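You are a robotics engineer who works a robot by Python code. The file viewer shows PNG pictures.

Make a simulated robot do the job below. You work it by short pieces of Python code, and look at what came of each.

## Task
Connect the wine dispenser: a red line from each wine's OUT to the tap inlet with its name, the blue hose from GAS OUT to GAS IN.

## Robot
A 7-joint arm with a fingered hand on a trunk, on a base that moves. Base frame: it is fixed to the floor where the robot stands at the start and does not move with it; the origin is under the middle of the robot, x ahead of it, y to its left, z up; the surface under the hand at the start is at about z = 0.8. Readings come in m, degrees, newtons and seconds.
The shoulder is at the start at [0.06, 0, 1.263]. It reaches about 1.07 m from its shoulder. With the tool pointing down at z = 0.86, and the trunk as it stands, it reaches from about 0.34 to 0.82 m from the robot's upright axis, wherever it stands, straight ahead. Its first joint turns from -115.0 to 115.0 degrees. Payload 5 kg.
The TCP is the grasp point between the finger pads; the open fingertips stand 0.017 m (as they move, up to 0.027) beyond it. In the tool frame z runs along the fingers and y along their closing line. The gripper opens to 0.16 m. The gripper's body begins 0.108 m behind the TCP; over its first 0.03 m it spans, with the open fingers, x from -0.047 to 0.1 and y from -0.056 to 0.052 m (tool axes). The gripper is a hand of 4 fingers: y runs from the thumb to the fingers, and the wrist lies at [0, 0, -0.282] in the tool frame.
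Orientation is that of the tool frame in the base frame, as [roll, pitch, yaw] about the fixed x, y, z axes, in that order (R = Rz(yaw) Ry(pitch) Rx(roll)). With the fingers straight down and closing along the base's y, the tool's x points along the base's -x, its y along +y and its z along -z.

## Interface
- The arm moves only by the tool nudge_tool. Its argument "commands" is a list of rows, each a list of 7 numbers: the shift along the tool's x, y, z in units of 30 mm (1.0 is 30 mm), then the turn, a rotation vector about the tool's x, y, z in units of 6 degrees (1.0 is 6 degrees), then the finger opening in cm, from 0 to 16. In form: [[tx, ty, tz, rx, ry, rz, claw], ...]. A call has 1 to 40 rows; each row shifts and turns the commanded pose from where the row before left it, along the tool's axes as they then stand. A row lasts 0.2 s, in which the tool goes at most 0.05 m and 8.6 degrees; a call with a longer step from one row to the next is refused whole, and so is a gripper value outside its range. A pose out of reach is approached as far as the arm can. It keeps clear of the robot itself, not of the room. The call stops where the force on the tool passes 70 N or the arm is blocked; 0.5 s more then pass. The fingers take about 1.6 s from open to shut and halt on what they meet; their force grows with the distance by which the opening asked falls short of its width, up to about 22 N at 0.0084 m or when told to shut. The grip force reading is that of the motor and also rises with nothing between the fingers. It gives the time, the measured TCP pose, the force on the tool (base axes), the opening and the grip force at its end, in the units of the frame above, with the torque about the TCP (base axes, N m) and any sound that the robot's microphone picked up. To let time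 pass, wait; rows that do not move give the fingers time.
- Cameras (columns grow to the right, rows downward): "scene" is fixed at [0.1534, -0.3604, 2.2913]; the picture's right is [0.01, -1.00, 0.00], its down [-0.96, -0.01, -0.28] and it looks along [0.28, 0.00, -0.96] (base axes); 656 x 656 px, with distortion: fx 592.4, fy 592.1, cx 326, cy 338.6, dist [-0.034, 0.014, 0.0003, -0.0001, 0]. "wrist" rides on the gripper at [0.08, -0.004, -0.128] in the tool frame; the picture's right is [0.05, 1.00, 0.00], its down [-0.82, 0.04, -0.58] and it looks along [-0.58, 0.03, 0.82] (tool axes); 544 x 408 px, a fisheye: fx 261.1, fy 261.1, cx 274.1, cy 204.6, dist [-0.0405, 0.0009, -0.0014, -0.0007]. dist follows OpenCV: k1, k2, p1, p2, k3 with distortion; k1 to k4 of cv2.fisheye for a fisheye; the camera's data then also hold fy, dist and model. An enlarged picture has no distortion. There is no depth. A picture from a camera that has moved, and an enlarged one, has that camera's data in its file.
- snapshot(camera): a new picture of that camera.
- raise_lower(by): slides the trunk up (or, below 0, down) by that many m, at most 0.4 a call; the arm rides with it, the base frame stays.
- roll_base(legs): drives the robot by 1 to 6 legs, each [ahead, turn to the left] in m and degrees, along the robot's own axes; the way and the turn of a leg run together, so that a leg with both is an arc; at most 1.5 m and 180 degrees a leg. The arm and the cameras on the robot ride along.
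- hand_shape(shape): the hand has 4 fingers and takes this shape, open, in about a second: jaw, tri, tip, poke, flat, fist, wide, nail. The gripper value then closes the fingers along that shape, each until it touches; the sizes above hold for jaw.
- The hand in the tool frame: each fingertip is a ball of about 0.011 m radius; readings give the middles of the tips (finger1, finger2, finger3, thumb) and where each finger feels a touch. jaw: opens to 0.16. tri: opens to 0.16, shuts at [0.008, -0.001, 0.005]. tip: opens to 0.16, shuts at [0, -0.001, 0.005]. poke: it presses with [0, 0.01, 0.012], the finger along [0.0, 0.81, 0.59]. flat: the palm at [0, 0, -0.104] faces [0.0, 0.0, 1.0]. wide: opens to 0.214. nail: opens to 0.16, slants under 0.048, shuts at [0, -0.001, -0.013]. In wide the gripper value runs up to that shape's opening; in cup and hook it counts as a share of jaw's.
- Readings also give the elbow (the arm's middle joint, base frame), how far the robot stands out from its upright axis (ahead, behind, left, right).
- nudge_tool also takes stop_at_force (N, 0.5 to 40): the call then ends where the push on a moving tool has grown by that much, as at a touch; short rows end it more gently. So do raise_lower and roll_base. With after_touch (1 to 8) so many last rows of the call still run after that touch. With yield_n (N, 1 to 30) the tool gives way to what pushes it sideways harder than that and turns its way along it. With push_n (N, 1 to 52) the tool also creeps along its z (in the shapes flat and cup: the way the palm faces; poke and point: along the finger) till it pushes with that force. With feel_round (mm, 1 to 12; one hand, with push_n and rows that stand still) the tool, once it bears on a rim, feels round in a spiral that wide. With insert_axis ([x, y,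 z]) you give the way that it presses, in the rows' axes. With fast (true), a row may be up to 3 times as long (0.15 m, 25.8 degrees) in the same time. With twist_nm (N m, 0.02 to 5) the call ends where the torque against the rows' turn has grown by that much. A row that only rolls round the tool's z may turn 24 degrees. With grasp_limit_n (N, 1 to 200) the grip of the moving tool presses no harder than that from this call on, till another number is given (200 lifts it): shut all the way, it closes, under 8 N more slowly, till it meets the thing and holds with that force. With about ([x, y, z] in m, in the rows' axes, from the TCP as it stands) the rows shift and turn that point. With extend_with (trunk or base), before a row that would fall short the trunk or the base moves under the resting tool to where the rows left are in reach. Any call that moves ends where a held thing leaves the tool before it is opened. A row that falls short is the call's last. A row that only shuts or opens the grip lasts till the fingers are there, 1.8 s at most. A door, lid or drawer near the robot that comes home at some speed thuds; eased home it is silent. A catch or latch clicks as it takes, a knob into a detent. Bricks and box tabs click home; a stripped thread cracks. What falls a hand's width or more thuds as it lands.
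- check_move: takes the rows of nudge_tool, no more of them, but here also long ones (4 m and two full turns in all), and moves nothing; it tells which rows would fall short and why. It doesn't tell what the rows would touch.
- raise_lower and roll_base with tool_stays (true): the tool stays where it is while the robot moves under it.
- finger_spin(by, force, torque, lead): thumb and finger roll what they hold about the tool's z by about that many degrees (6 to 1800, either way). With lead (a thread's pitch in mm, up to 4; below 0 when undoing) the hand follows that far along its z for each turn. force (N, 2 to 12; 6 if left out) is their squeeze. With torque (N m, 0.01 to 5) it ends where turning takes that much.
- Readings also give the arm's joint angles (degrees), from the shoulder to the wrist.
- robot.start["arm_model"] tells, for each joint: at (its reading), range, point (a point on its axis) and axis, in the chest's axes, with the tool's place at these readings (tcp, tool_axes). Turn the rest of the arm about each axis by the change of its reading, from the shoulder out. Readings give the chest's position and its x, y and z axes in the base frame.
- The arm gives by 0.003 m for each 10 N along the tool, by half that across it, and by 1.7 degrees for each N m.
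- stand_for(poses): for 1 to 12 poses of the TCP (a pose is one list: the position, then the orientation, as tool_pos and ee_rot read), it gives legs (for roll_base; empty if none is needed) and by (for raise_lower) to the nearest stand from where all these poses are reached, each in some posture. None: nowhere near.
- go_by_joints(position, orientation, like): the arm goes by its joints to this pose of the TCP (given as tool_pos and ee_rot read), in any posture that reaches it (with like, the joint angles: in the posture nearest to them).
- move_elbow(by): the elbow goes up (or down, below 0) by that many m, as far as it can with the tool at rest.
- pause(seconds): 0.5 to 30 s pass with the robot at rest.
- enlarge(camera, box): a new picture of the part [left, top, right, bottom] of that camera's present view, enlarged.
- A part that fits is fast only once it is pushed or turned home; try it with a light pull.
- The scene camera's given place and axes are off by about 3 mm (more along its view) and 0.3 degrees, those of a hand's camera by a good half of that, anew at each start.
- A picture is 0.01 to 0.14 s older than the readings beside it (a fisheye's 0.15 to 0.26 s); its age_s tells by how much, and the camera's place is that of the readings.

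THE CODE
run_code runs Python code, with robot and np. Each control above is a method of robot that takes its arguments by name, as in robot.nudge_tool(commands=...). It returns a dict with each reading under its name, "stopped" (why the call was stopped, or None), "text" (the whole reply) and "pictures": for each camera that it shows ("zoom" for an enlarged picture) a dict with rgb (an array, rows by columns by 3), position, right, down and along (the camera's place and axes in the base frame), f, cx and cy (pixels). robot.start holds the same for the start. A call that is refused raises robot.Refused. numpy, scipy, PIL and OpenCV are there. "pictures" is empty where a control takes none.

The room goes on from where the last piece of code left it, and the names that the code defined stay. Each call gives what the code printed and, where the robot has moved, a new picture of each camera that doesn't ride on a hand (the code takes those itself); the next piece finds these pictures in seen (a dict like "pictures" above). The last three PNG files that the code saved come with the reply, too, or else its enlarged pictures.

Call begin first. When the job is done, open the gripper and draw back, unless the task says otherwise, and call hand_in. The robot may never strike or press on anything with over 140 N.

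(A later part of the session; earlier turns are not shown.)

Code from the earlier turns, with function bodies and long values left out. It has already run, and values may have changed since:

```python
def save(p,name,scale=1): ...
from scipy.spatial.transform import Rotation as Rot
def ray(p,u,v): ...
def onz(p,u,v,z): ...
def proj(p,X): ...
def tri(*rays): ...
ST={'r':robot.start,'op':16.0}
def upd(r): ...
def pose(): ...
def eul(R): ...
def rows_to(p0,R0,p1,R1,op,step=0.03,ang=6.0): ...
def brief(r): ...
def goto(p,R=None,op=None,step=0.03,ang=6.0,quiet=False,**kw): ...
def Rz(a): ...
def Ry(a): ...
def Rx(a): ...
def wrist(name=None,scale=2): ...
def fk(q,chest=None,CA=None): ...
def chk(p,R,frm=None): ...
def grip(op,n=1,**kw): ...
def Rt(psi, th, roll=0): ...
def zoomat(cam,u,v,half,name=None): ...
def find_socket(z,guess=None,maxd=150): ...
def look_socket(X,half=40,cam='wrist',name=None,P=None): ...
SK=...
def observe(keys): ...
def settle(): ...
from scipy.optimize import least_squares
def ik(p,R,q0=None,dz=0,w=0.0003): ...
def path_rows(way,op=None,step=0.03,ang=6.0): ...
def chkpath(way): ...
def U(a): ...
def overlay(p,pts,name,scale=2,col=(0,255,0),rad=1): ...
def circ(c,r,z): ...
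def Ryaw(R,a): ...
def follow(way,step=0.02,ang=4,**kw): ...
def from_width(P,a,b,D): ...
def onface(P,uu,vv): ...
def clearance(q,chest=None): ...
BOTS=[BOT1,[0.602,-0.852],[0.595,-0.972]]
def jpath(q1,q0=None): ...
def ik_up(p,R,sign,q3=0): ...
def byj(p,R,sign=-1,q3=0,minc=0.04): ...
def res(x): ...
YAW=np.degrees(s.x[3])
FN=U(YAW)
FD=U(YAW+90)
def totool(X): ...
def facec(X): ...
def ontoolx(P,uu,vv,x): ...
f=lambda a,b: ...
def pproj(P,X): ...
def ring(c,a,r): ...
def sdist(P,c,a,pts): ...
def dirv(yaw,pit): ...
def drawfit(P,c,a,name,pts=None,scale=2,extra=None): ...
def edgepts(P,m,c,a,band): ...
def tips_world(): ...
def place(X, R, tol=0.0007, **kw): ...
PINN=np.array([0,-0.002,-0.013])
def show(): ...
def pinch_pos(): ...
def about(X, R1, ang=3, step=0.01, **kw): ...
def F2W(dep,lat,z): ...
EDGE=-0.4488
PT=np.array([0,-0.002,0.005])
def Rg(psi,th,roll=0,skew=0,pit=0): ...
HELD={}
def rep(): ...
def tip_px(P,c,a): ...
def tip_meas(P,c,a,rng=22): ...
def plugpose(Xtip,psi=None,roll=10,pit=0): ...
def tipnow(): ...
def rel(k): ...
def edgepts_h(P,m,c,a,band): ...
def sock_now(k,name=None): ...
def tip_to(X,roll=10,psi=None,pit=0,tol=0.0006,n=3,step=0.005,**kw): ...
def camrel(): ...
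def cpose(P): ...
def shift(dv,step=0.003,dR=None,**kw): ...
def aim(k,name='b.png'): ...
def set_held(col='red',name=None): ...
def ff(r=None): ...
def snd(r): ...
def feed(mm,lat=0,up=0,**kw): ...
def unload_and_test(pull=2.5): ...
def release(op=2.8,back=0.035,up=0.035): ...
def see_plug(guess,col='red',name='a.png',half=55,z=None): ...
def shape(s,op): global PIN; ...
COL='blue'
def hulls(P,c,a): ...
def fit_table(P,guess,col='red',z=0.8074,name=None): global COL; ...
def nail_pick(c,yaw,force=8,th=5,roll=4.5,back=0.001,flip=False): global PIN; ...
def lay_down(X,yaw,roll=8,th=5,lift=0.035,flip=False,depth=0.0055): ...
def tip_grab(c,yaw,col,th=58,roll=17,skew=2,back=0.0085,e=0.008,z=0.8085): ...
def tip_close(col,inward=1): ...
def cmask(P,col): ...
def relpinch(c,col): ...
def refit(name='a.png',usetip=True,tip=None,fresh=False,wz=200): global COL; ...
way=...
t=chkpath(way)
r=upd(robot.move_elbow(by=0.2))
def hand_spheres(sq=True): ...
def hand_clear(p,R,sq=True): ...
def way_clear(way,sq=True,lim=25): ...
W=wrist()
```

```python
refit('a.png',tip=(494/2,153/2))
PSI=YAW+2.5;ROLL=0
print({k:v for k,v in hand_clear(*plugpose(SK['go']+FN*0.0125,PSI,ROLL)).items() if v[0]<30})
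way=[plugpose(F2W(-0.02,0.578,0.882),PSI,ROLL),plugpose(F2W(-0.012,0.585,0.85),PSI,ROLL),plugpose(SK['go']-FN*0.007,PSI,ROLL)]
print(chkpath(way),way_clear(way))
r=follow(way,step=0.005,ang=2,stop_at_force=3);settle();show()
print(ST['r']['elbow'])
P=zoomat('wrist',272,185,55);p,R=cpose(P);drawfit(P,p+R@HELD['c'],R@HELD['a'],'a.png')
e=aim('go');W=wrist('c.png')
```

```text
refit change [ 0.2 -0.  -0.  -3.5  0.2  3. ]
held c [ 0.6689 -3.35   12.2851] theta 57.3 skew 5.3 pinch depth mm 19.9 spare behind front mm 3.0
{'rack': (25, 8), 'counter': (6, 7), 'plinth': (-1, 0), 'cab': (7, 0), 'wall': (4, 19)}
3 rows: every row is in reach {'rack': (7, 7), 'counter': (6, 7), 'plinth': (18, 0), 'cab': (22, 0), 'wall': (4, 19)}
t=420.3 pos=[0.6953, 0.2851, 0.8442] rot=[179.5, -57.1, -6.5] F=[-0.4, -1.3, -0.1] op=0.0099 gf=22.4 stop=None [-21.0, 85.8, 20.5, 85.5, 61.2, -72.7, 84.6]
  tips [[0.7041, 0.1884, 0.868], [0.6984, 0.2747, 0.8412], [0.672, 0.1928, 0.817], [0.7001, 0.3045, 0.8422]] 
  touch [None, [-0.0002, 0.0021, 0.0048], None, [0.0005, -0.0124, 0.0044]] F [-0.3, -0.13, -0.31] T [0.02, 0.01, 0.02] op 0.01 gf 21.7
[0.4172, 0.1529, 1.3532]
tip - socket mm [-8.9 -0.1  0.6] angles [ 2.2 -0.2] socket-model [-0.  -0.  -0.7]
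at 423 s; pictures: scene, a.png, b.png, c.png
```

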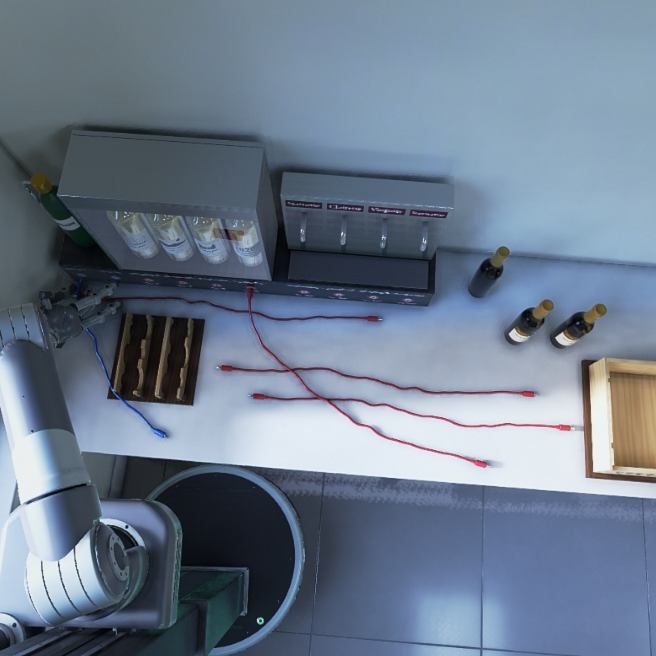

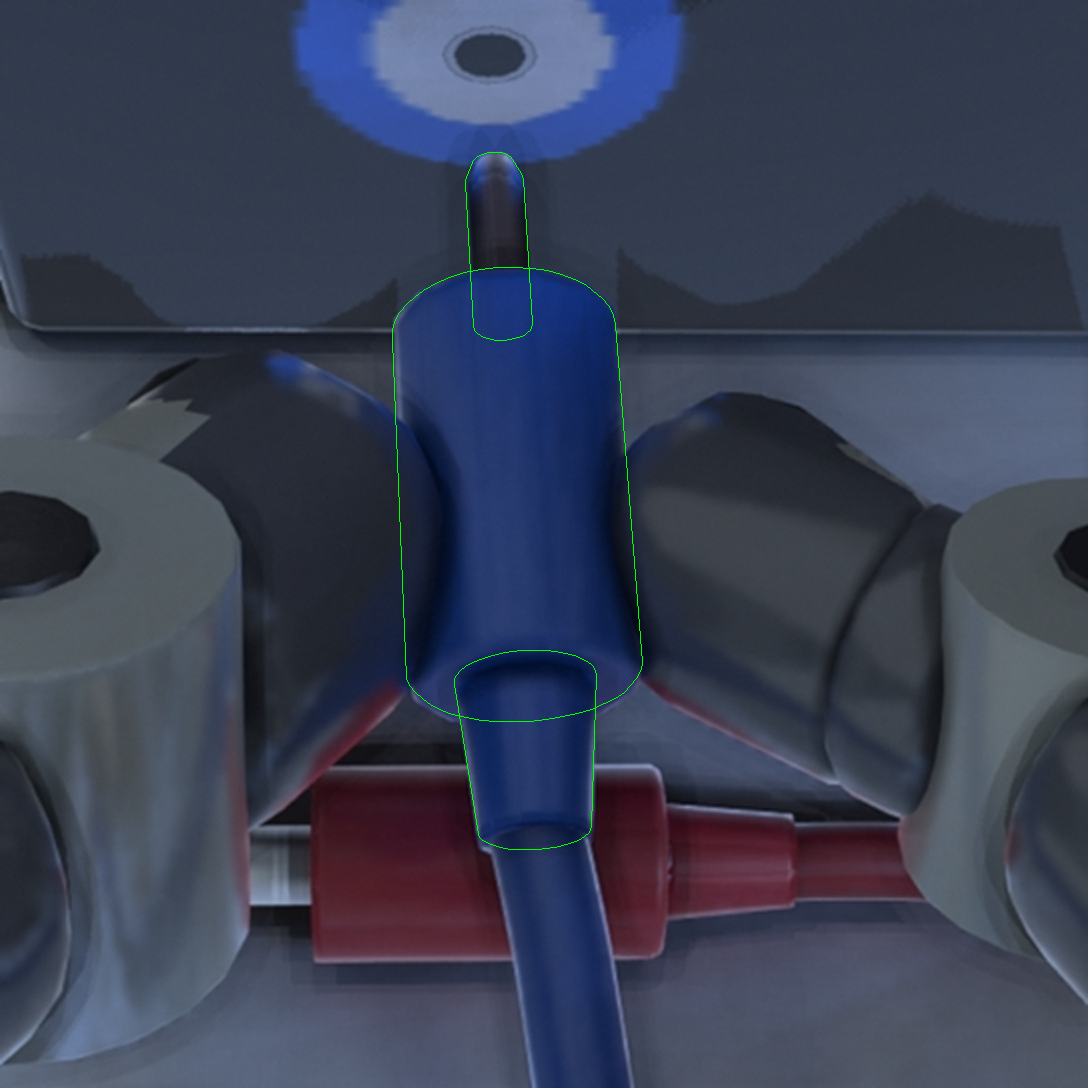

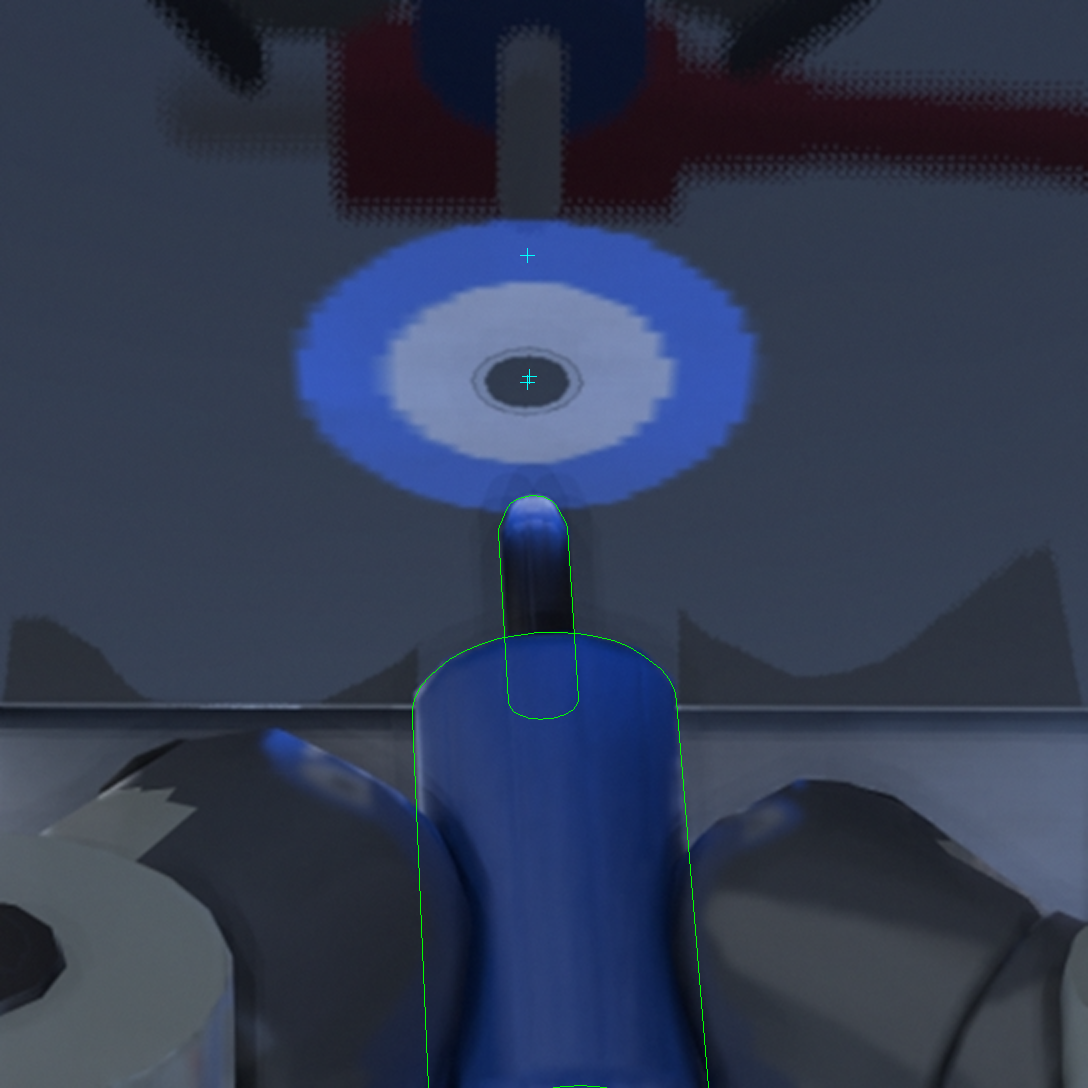

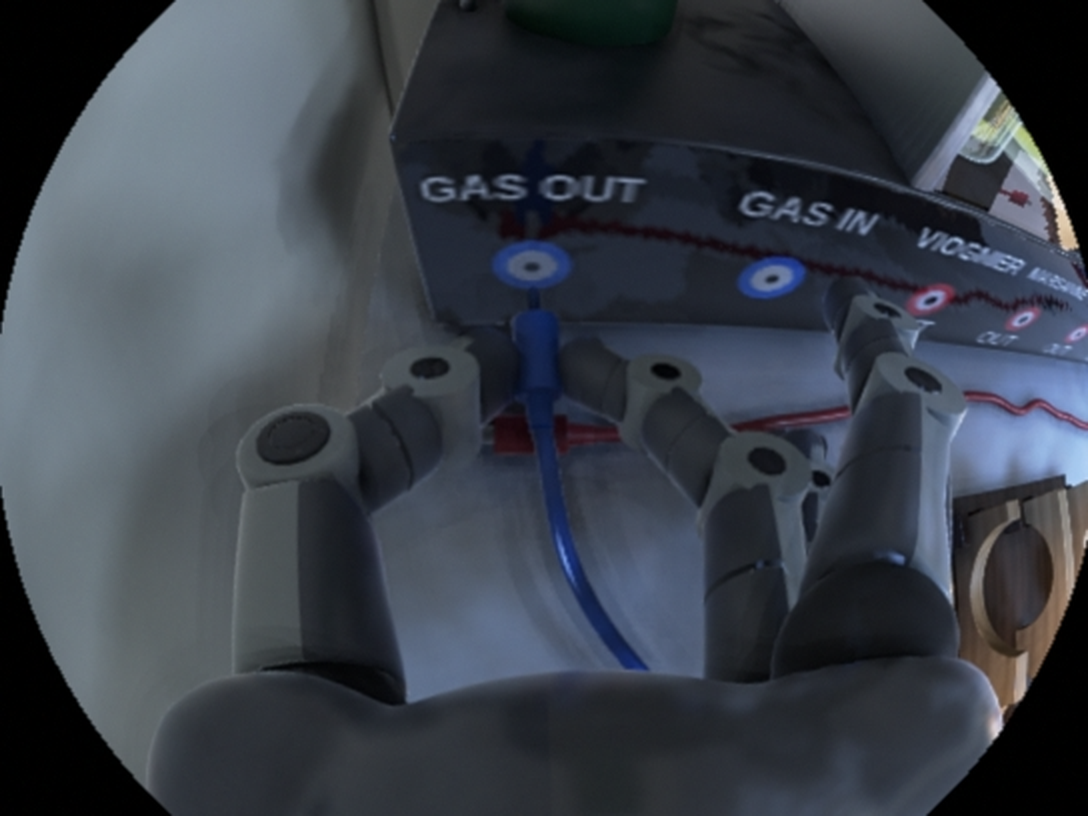

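```python
CUR='go'
feed(4.5,up=-1.2)
e=aim('go')
```

```text
tip [-4.2  0.8 -1.7] F [-0.1 -0.4 -0.4] op 0.0099 touch [1, 3] [] 
tip - socket mm [-4.2  0.5 -2. ] angles [ 2.1 -0.2] socket-model [0.  0.4 0.3]
at 428 s; pictures: scene, b.png
```

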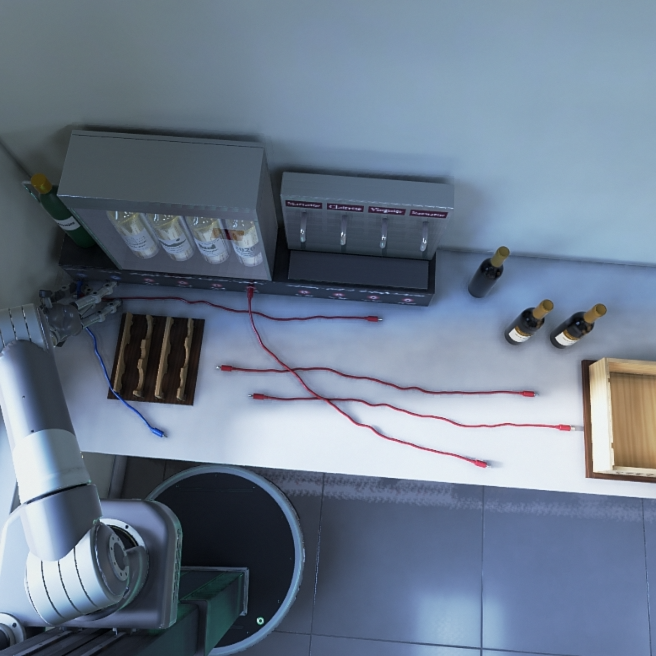

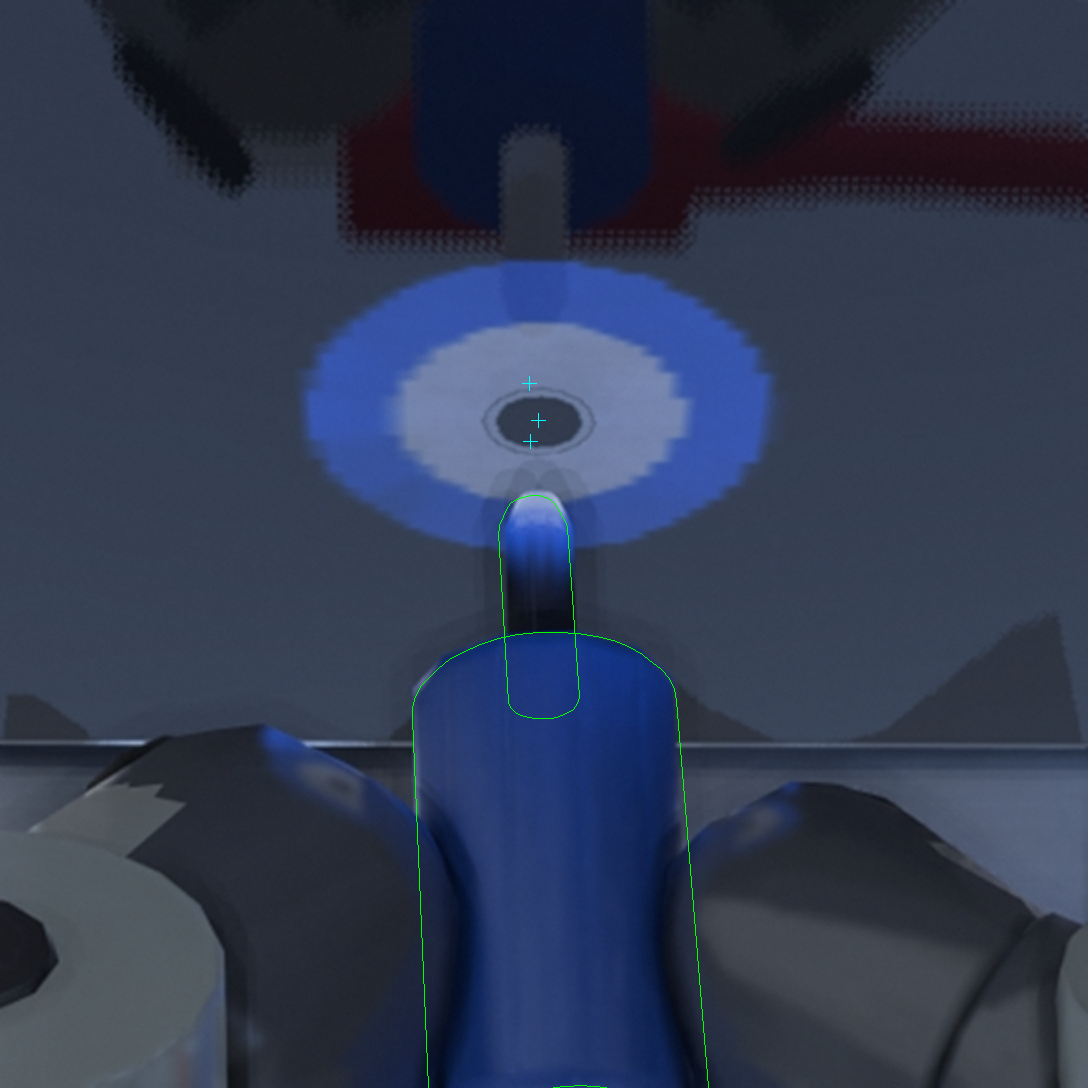

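```python
def push_home(first=4,up=0,lat=0,fmax=17):
    r,dd=feed(first,lat=lat,up=up)
    snap=False
    for i in range(16):
        r,dd=feed(2)
        f=-ff(r)[0]
        if snd(r): snap=True;r,dd=feed(1);break
        if f>fmax or (dd<3 and f>4.5): print('STOP');break
    z=zoomat('wrist',270,170,55);save(z,'a.png',2)
    return snap
print(push_home(first=4,up=-0.6))
```

```text
tip [ 1.1  0.  -1.5] F [-0.3 -0.2  0.1] op 0.0099 touch [1, 3] [] 
tip [ 2.5  0.8 -2.6] F [-0.2 -0.1 -0.2] op 0.0099 touch [1, 3] [] 
tip [ 4.6 -0.2 -2.1] F [-1.3 -0.7  0.1] op 0.0103 touch [1, 3] [] 
tip [ 3.6  0.1 -2.5] F [-2.9 -1.3 -0. ] op 0.0103 touch [1, 3] [] 
tip [ 6.6  0.3 -2.5] F [-4.3 -1.2  0.2] op 0.0104 touch [1, 3] [] 
tip [ 9.   0.  -2.5] F [-4.5 -0.6 -0.2] op 0.0104 touch [1, 3] [] 
tip [ 9.3  1.1 -2.3] F [-5.9 -1.2  0.7] op 0.0104 touch [1, 3] [] 
STOP
False
at 434 s; pictures: scene, a.png
```

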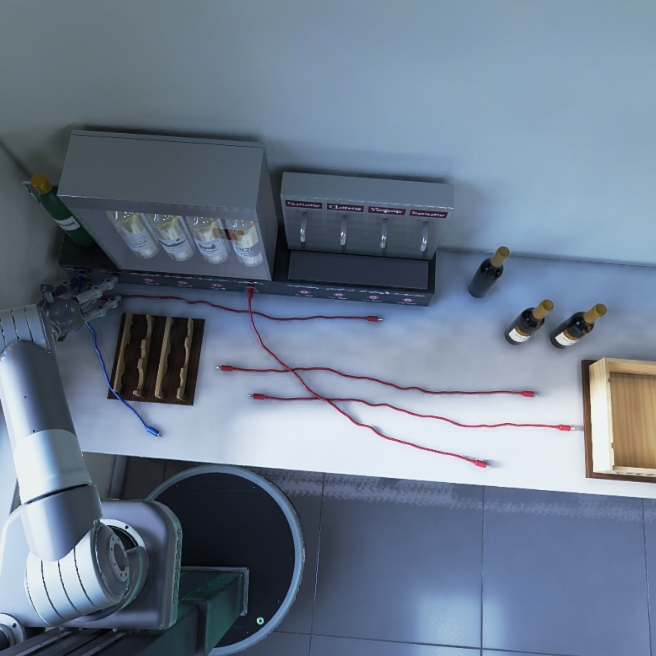

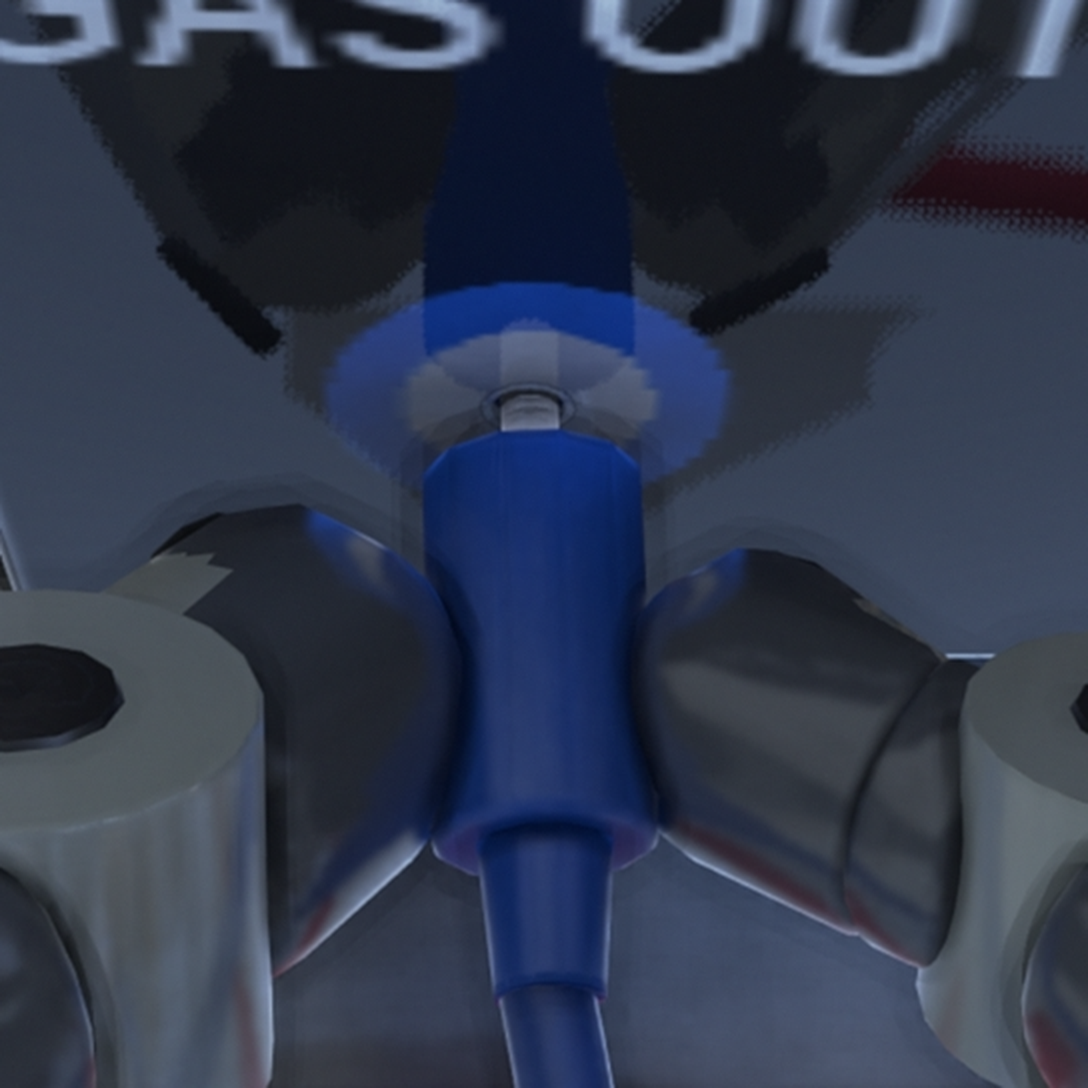

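```python
def push_home(first=4,up=0,lat=0,fmax=18):
    r,dd=feed(first,lat=lat,up=up)
    snap=bool(snd(r))
    for i in range(16):
        if snap: break
        r,dd=feed(2)
        f=-ff(r)[0]
        if snd(r): snap=True;r,dd=feed(1);break
        if f>fmax or (dd<0.003 and f>4.5): print('STOP');break
    z=zoomat('wrist',270,170,55);save(z,'a.png',2)
    return snap
def unload_and_test(pull=3.0):
    for i in range(10):
        f=ff()[0]
        if f>pull-0.7: break
        r,dd=feed(-min(3,max(1.0,(pull-f)*0.4)))
    z=zoomat('wrist',270,170,55);save(z,'a.png',2)
    if ff()[0]>0.8: feed(ff()[0]*0.45)
ok=push_home(first=2);print(ok)
if ok:
    unload_and_test()
    grip(1.7);grip(2.3)
    r=shift(-FN*0.004+[0,0,0.022],step=0.005,stop_at_force=4);print(brief(r))
    r=shift(-FN*0.02-FD*0.02+[0,0,0.03],step=0.008);settle()
    W=wrist();uu,vv=proj(W,SK['go'])[0];z=zoomat('wrist',uu,vv+15,55);save(z,'b.png',2)
```

```text
tip [10.  -0.1 -1.9] F [-8.9 -1.1  0.3] op 0.0105 touch [1, 3] [] 
tip [12.3  0.4 -2.5] F [-12.2  -1.1   1.8] op 0.0109 touch [0, 1, 3] [] 
tip [12.3  1.  -1.5] F [-14.   -1.5   0.8] op 0.0113 touch [0, 1, 3] [] 
tip [14.   0.3 -4.1] F [-14.4  -0.8   0. ] op 0.0114 touch [0, 1, 3] [] 
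tip [14.3 -0.4 -2.9] F [-16.3  -0.    1.7] op 0.0114 touch [0, 1, 3] [] 
tip [15.   0.3 -2.9] F [-19.7   0.3   3. ] op 0.0115 touch [0, 1, 3] ['heard: snap'] 
tip [14.7  0.3 -2.5] F [-19.9   0.8   1.1] op 0.0115 touch [0, 1, 3] [] 
True
tip [15.   0.2 -3. ] F [-13.5   1.7   0.1] op 0.0115 touch [0, 1, 3] [] 
tip [14.9  0.  -2.8] F [-9.7  2.3 -0.9] op 0.0115 touch [0, 1, 3] [] 
tip [14.3  0.2 -3. ] F [-4.7  3.1 -0.2] op 0.0115 touch [0, 1, 3] [] 
tip [14.  -1.1 -1.6] F [ 1.   2.1 -2.6] op 0.0114 touch [0, 1, 3] [] 
tip [13.9 -1.2 -1.6] F [ 2.5  2.9 -1.7] op 0.0112 touch [0, 1, 3] [] 
tip [14.4 -0.5 -1.5] F [ 0.8  1.4 -0.8] op 0.0112 touch [0, 1, 3] [] 
t=448.0 pos=[0.7153, 0.2852, 0.8421] rot=[179.6, -57.1, -6.6] F=[-0.8, 1.1, 0.9] op=0.0183 gf=0.0 stop=None [[0.03, 0.1252, -0.0142], [-0.0003, 0.019, 0.0061], [-0.0301, 0.1245, -0.0149], [-0.0005, -0.0214, 0.0048]]
t=448.7 pos=[0.7146, 0.2856, 0.8416] rot=[179.6, -57.1, -6.6] F=[0.1, 0.2, -1.1] op=0.0249 gf=0.2 stop=None [[0.0295, 0.1236, -0.0147], [0.0006, 0.0217, 0.0061], [-0.0301, 0.1245, -0.0149], [0.0006, -0.0244, 0.0036]]
t=450.2 pos=[0.7122, 0.2841, 0.8636] rot=[179.6, -57.1, -6.7] F=[-0.3, -0.5, -0.1] op=0.0252 gf=0.1 stop=None
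at 452 s; pictures: scene, a.png, b.png
```

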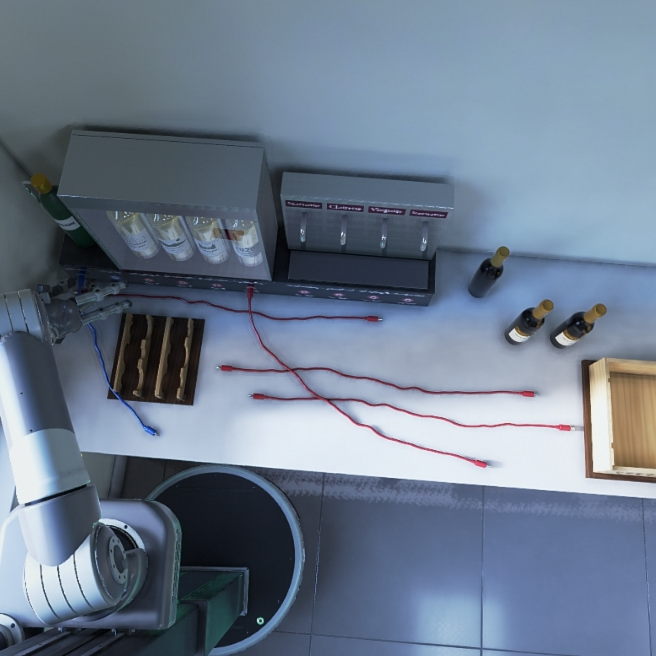

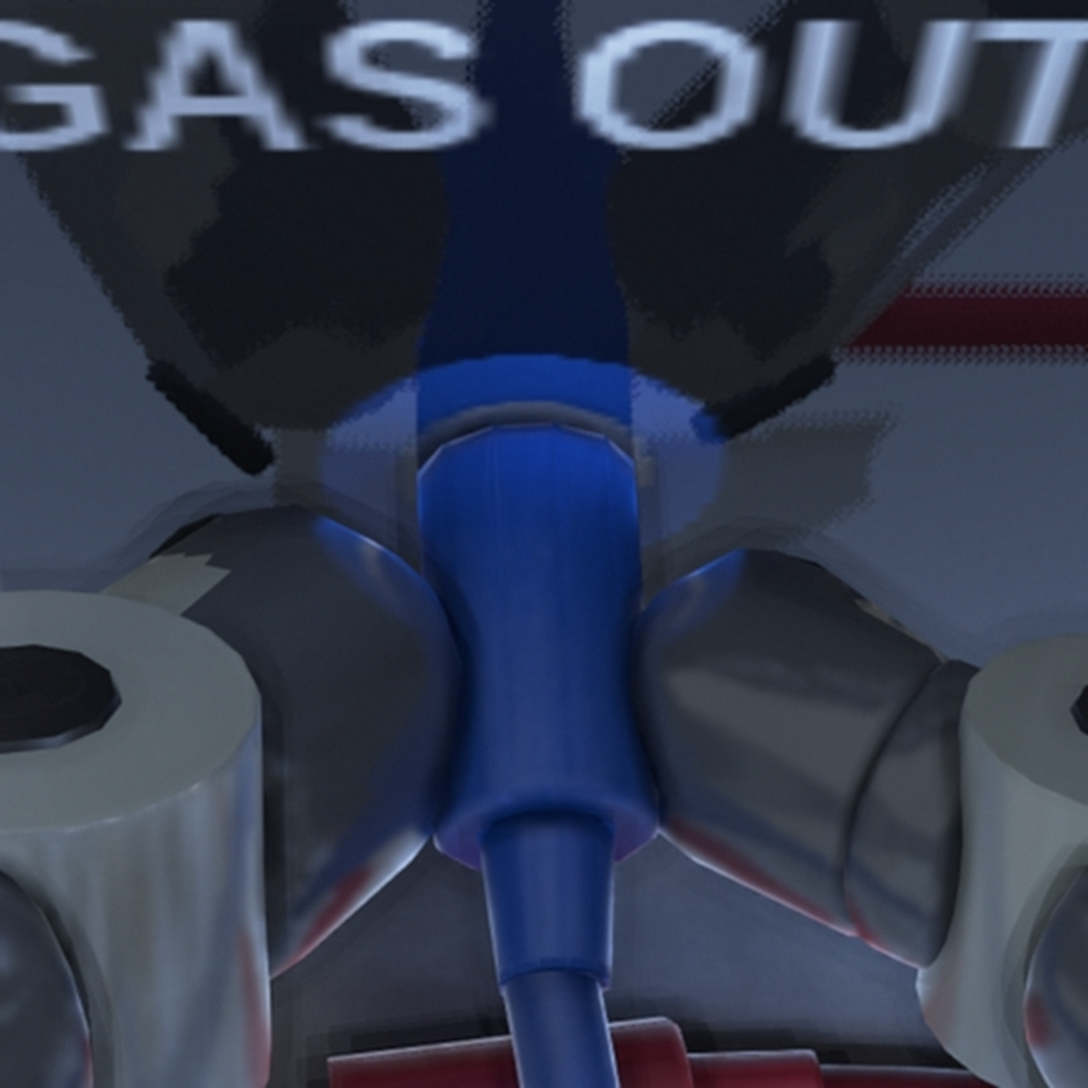

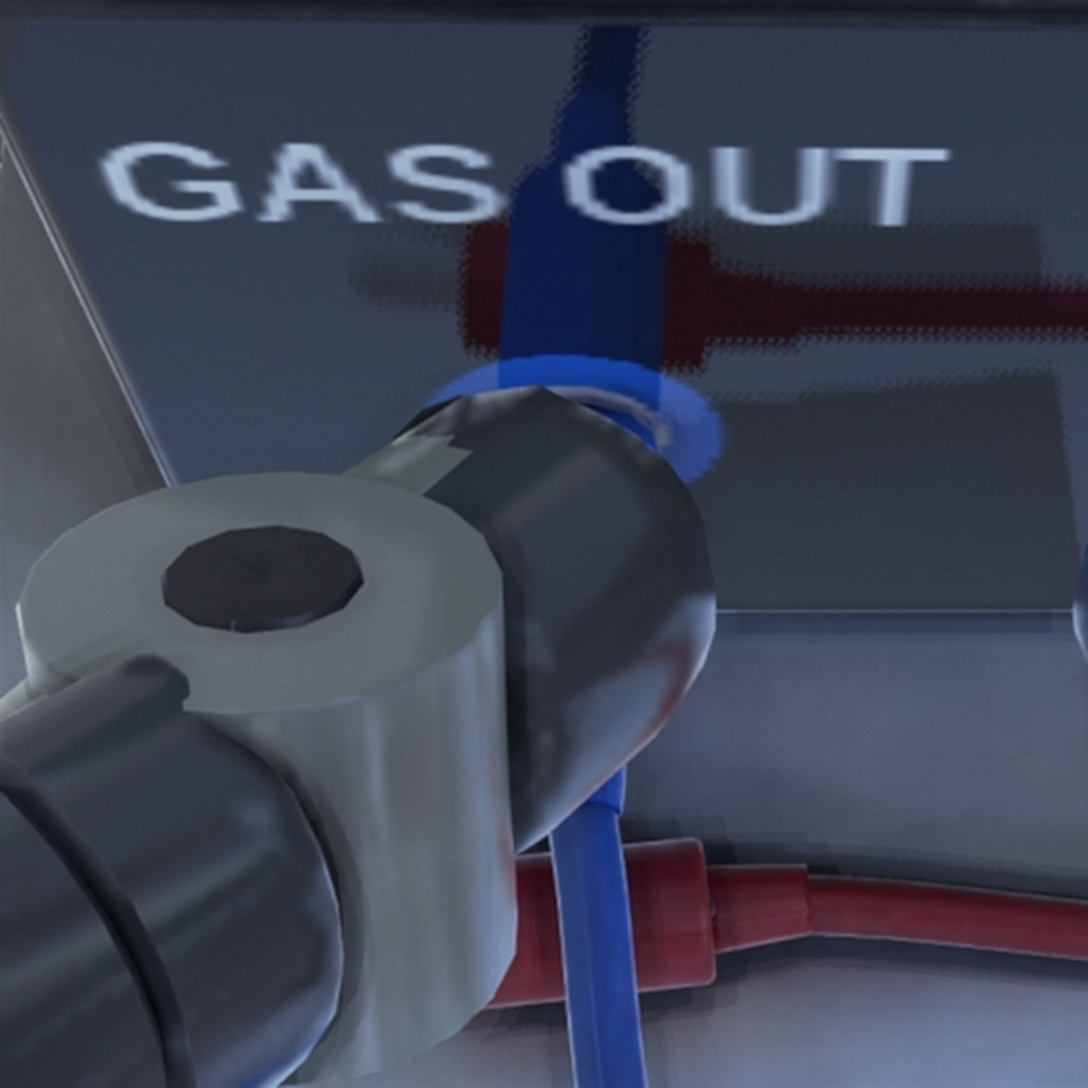

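```python
def scene_plug(u,v,col,name=None):
    z=zoomat('scene',u,v,22);g=onz(z,328,328,0.8075);o=fit_table(z,g,col,0.8075,name);print('scene plug',o[0],round(o[1],1),facec(o[0]));return o
c,yaw,e=scene_plug(149,429,'blue','a.png')
way=[(F2W(-0.12,0.52,0.95),Rt(-10,50,3))]
print(way_clear(way,False));follow(way,step=0.03)
shape('nail',2.6)
for flip in (0,180):
    Rn=Rt(yaw+flip,5,4.5);print(flip,{k:v for k,v in hand_clear(np.array([c[0],c[1]-0.008,0.80]),Rn,False).items() if v[0]<30})
    for sg in (-1,1): print(ik_up(np.array([c[0],c[1],0.83]),Rn,sg),ik_up(F2W(-0.44,0.535,0.81),Rt(106+flip,5,6),sg))
way=[([0.50,0.13,0.95],Rt(-70,25,4)),([c[0],c[1]-0.008,0.85],Rt(yaw,5,4.5)),(F2W(-0.42,0.46,0.83),Rt(170,5,6)),(F2W(-0.44,0.535,0.81),Rt(106,5,6))]
print(chkpath(way),way_clear(way,False))
```

```text
scene plug [0.3384 0.0814 0.8075] -118.4 [-0.386   0.3589  0.8075]
{'wall': (19, 19)}
t=453.6 pos=[0.6134, 0.2233, 0.949] rot=[175.7, -49.8, -6.2] F=[0.3, 0.4, -0.6] op=0.0252 gf=0.0 stop=None [-14.9, 65.0, 24.3, 113.9, 69.7, -74.1, 85.4]
0 {'rack': (1, 19), 'counter': (-14, 17)}
(array([ -17.,   63.,    0.,  129.,    6.,   -5., -138.]), 0.0) (array([-47.,  66.,  -0., 127.,   3., -25.,  40.]), 0.0)
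(array([ -15.,   63.,    1.,  129., -164.,    6.,   25.]), 0.0) (array([ -50.,   67.,   -3.,  127.,  164.,   25., -144.]), 0.0)
180 {'rack': (-11, 0), 'counter': (-14, 17)}
(array([-16.,  65.,  -0., 137.,   8., -33.,  53.]), 0.0) (array([-43.,  66.,   6., 117., 128.,  -9.,  86.]), 0.0001)
(array([ -21.,   65.,   -4.,  137.,  164.,   34., -134.]), 0.0) (array([ -48.,   66.,    1.,  117.,  -21.,    6., -130.]), 0.0)
23 rows: would fall short: row 21, 22, 23 (row 21: joint 5, 7 at its end (1 is at the shoulder); short by 0.011 m and 8.0 degrees; another posture of the arm reaches the last pose; with extend_with the robot looks for a place from which the rows are in reach) {'rack': (14, 17), 'counter': (-5, 14), 'sill': (7, 0)}
at 457 s; pictures: scene, a.png
```

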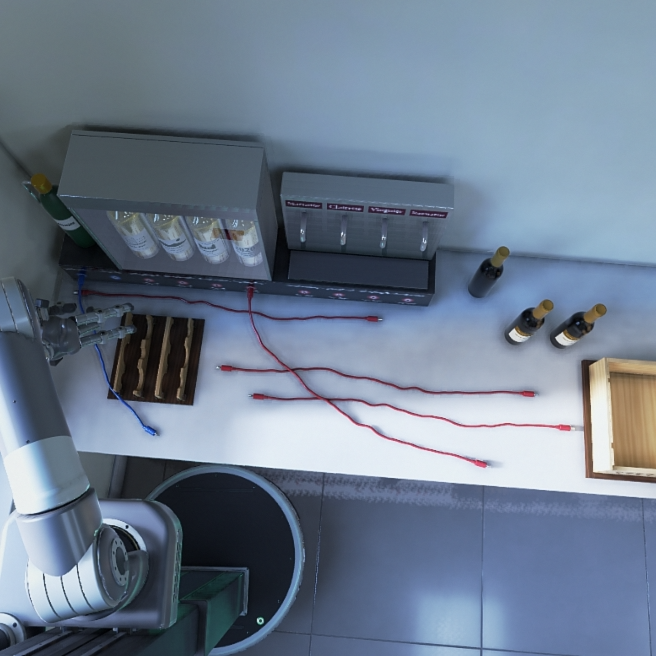

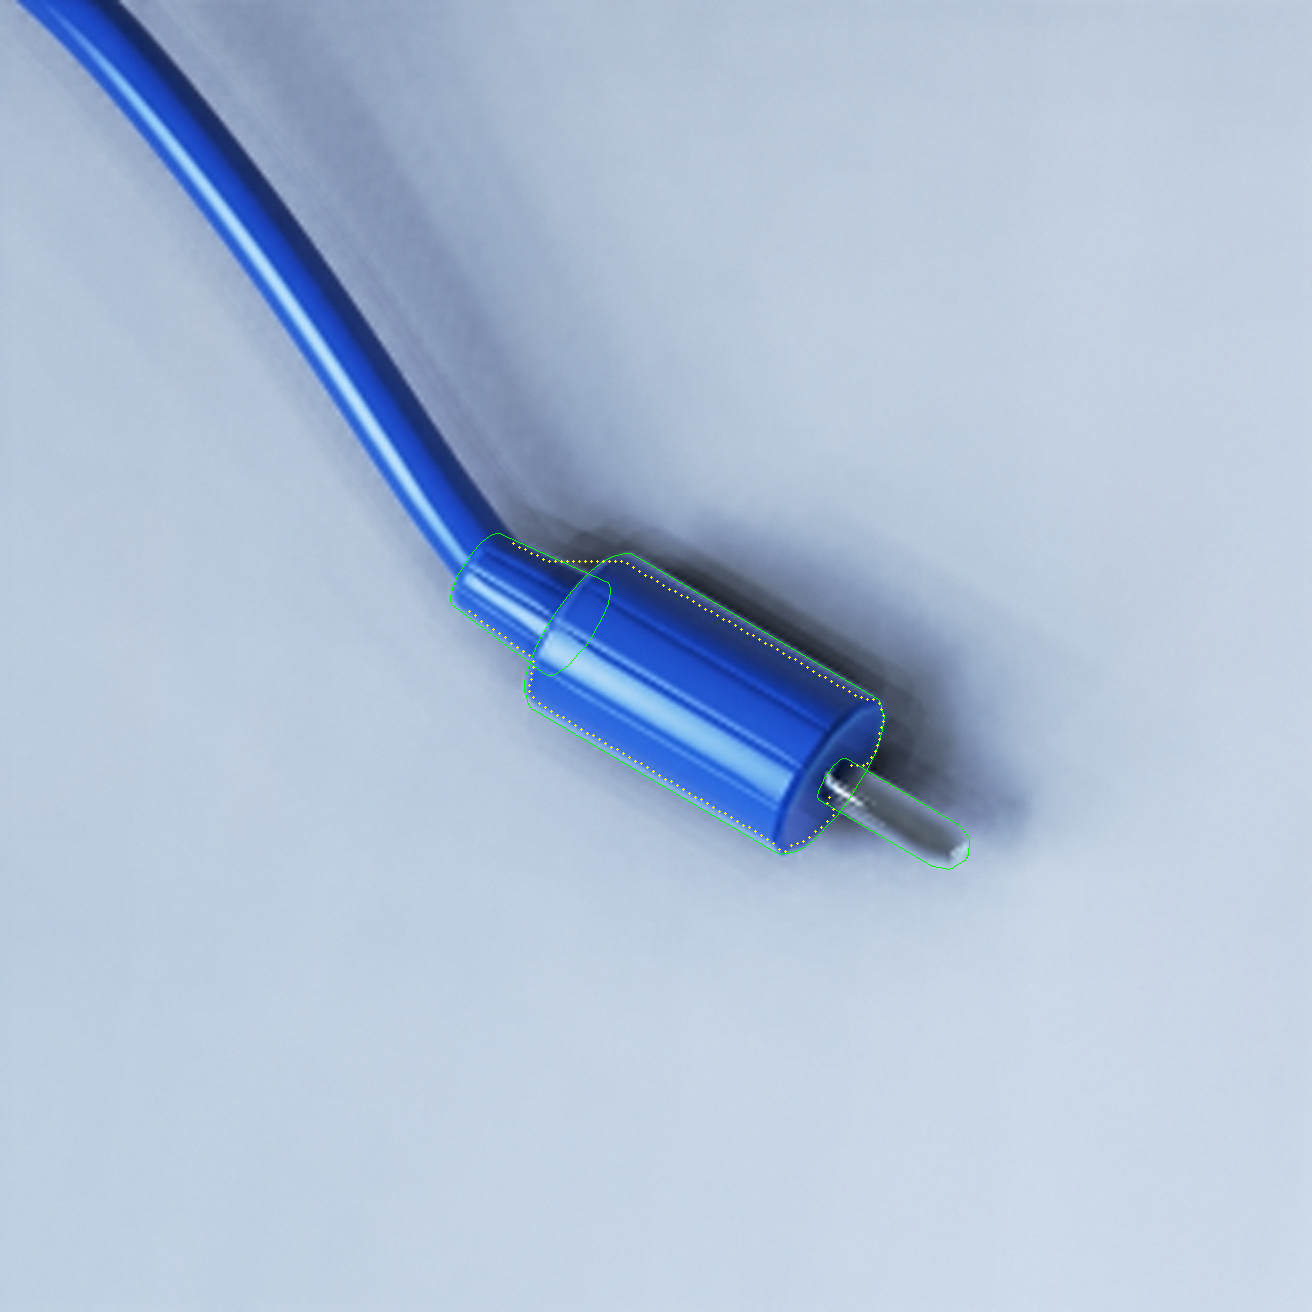

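```python
cb=np.array([c[0]-0.002,c[1]-0.009,0.8])
way=[([0.52,0.10,0.97],Rt(50,35,4)),([0.43,0.08,0.94],Rt(120,15,4)),([0.36,0.08,0.90],Rt(185,8,4)),([cb[0],cb[1],0.845],Rt(yaw+360,5,4.5))]
rest=[(F2W(-0.42,0.46,0.83),Rt(170,5,6)),(F2W(-0.44,0.525,0.81),Rt(106,5,6))]
t=chkpath(way+rest);print(t,way_clear(way,False))
if 'every row' in t:
    follow(way,step=0.03,ang=7);settle();print(ST['r']['elbow'])
    c,yaw,e=see_plug(cb,'blue');W=wrist('b.png')
```

```text
35 rows: every row is in reach {'rack': (21, 18)}
t=465.6 pos=[0.3375, 0.0751, 0.8466] rot=[175.1, -4.6, -117.8] F=[-0.4, 0.2, -0.8] op=0.0267 gf=0.0 stop=None [14.6, 66.2, 25.8, 130.8, -113.4, 30.8, -53.0]
[0.4202, -0.0756, 1.4853]
plug [0.3348 0.076  0.8056] -118.2 1.0 face [-0.3893  0.3534  0.8056]
at 466 s; pictures: scene, a.png, b.png
```

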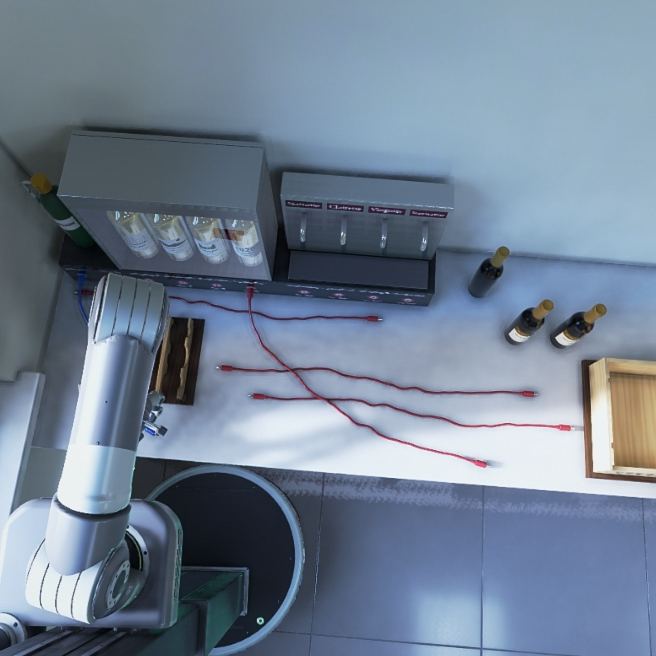

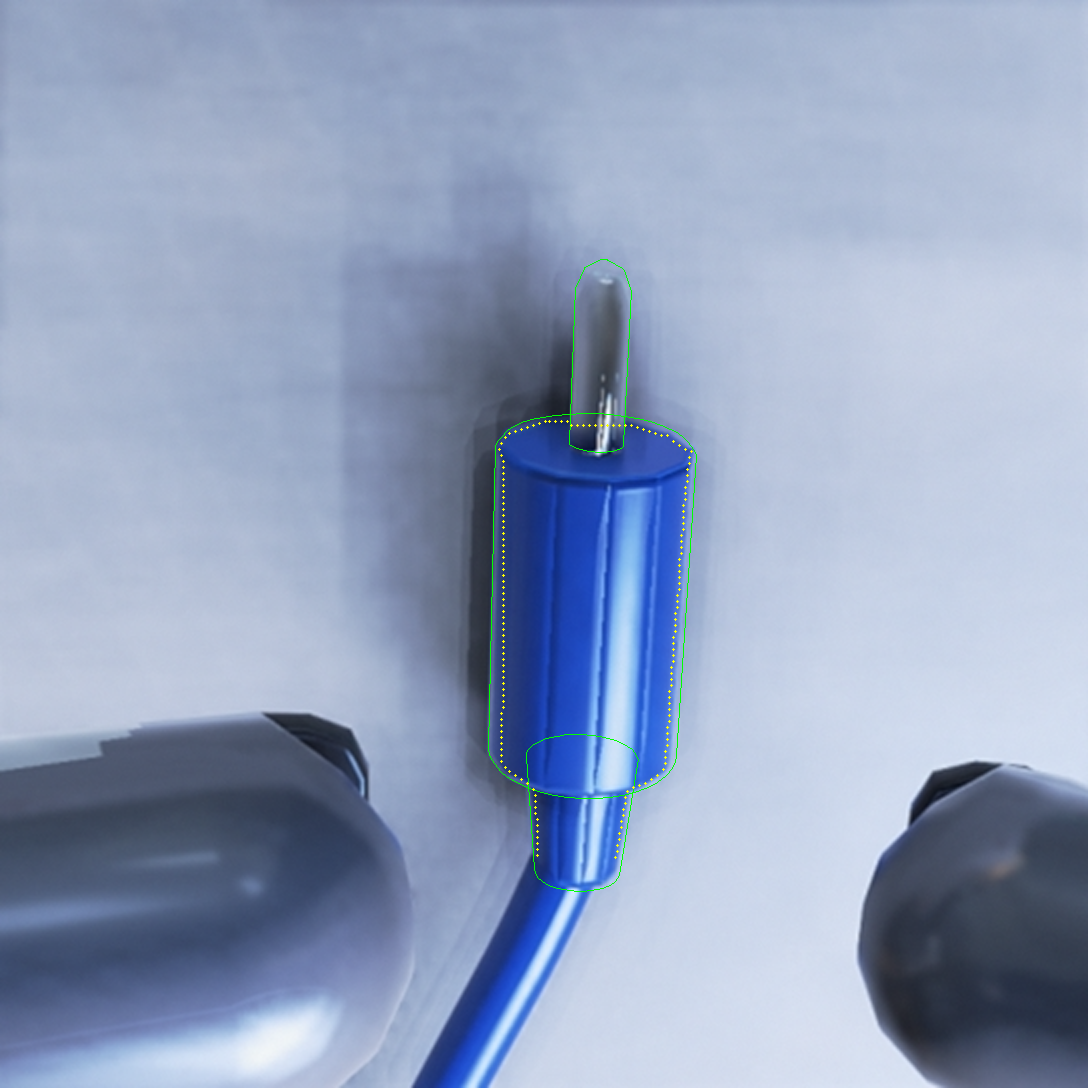

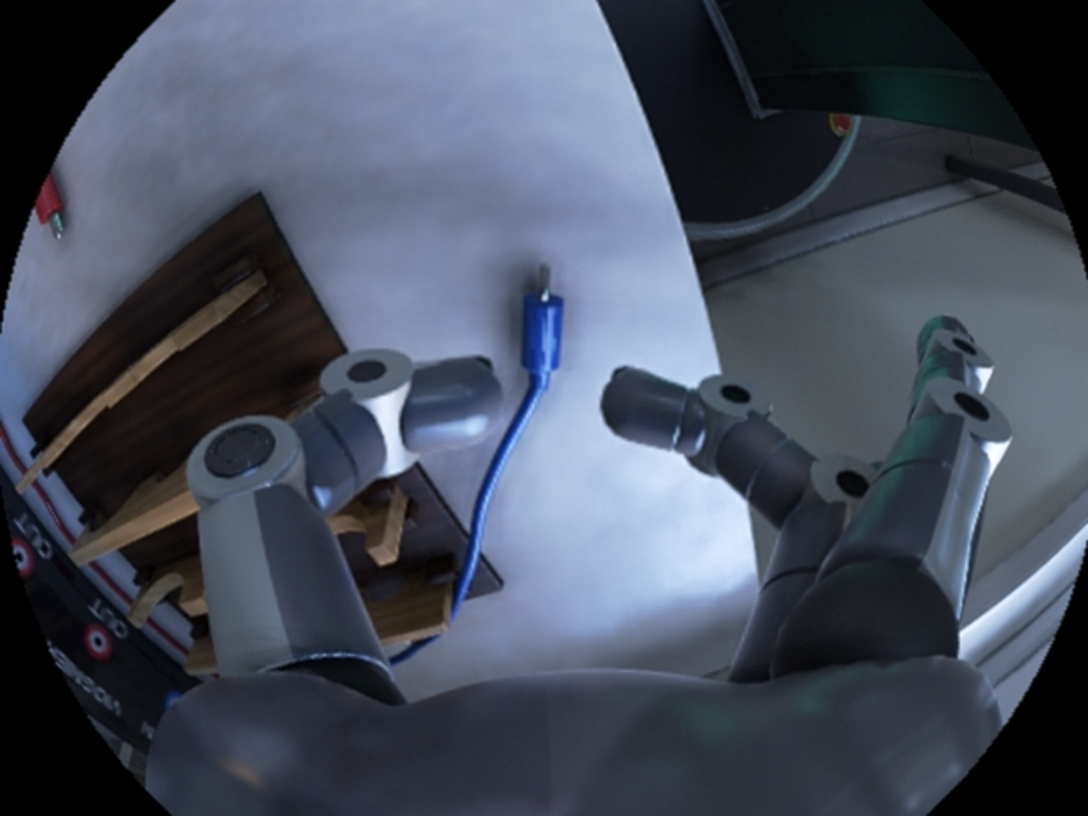

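```python
Rn=Rt(yaw,5,3);X=c-U(yaw)*0.001
PIN=PINN.copy()
r=place(np.array([X[0],X[1],0.819]),Rn,step=0.005,tol=0.0015,stop_at_force=3)
if not r['stopped']:
    print(nail_pick(c,yaw,force=15,roll=3))
    way=[(F2W(-0.39,0.42,0.825),Rt(215,5,4)),(F2W(-0.405,0.51,0.822),Rt(160,5,7)),(F2W(-0.415,0.535,0.818),Rt(115,5,8))]
    print(chkpath(way),way_clear(way))
    follow(way,step=0.015,ang=5);settle();show();W=wrist('a.png')
```

```text
pinch [0.3345 0.0772 0.8178] err [-0.8  0.3 -1.2] t=468.9 pos=[0.3316, 0.0775, 0.805] rot=[176.9, -4.8, -117.6] F=[0.7, -0.1, 0.2] op=0.0267 gf=0.1 stop=None
pinch [0.3344 0.0768 0.8168] err [-0.9 -0.2 -0.2] t=469.7 pos=[0.3315, 0.0771, 0.804] rot=[176.9, -4.8, -118.3] F=[-0.7, -0.1, -0.1] op=0.0267 gf=0.1 stop=None
  tips [[0.2243, 0.1015, 0.808], [0.3202, 0.0846, 0.8113], [0.2517, 0.1555, 0.8027], [0.3495, 0.0685, 0.8128]] 
  touch [None, [0.0001, 0.004, -0.0103], None, [0.0, -0.0132, -0.0081]] F [0.2, -0.26, 1.8] T [-0.01, -0.05, 0.0] op 0.0098 gf 4.9
  tips [[0.2316, 0.0965, 0.8188], [0.3209, 0.0836, 0.8266], [0.2606, 0.1498, 0.8127], [0.3482, 0.0685, 0.8264]] 
  touch [None, [0.0009, 0.0048, -0.0106], None, [-0.0008, -0.0087, -0.0111]] F [-0.42, -0.26, -0.37] T [-0.01, 0.03, -0.02] op 0.0067 gf 15.0
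True
12 rows: every row is in reach {'rack': (20, 19), 'counter': (-4, 17), 'sill': (4, 0)}
t=481.2 pos=[0.3206, 0.258, 0.8179] rot=[172.1, -4.7, 116.0] F=[0.1, -0.1, -0.4] op=0.0066 gf=15.0 stop=None [24.2, 102.9, 52.2, 127.1, -155.2, 77.0, 69.6]
  tips [[0.3927, 0.3255, 0.8283], [0.3314, 0.2617, 0.8312], [0.4187, 0.2718, 0.8231], [0.303, 0.249, 0.8289]] 
  touch [None, [0.0004, 0.0043, -0.01], None, [-0.0003, -0.0092, -0.0112]] F [-0.16, -0.09, -0.09] T [0.03, -0.01, 0.02] op 0.0066 gf 15.2
at 482 s; pictures: scene, a.png
```

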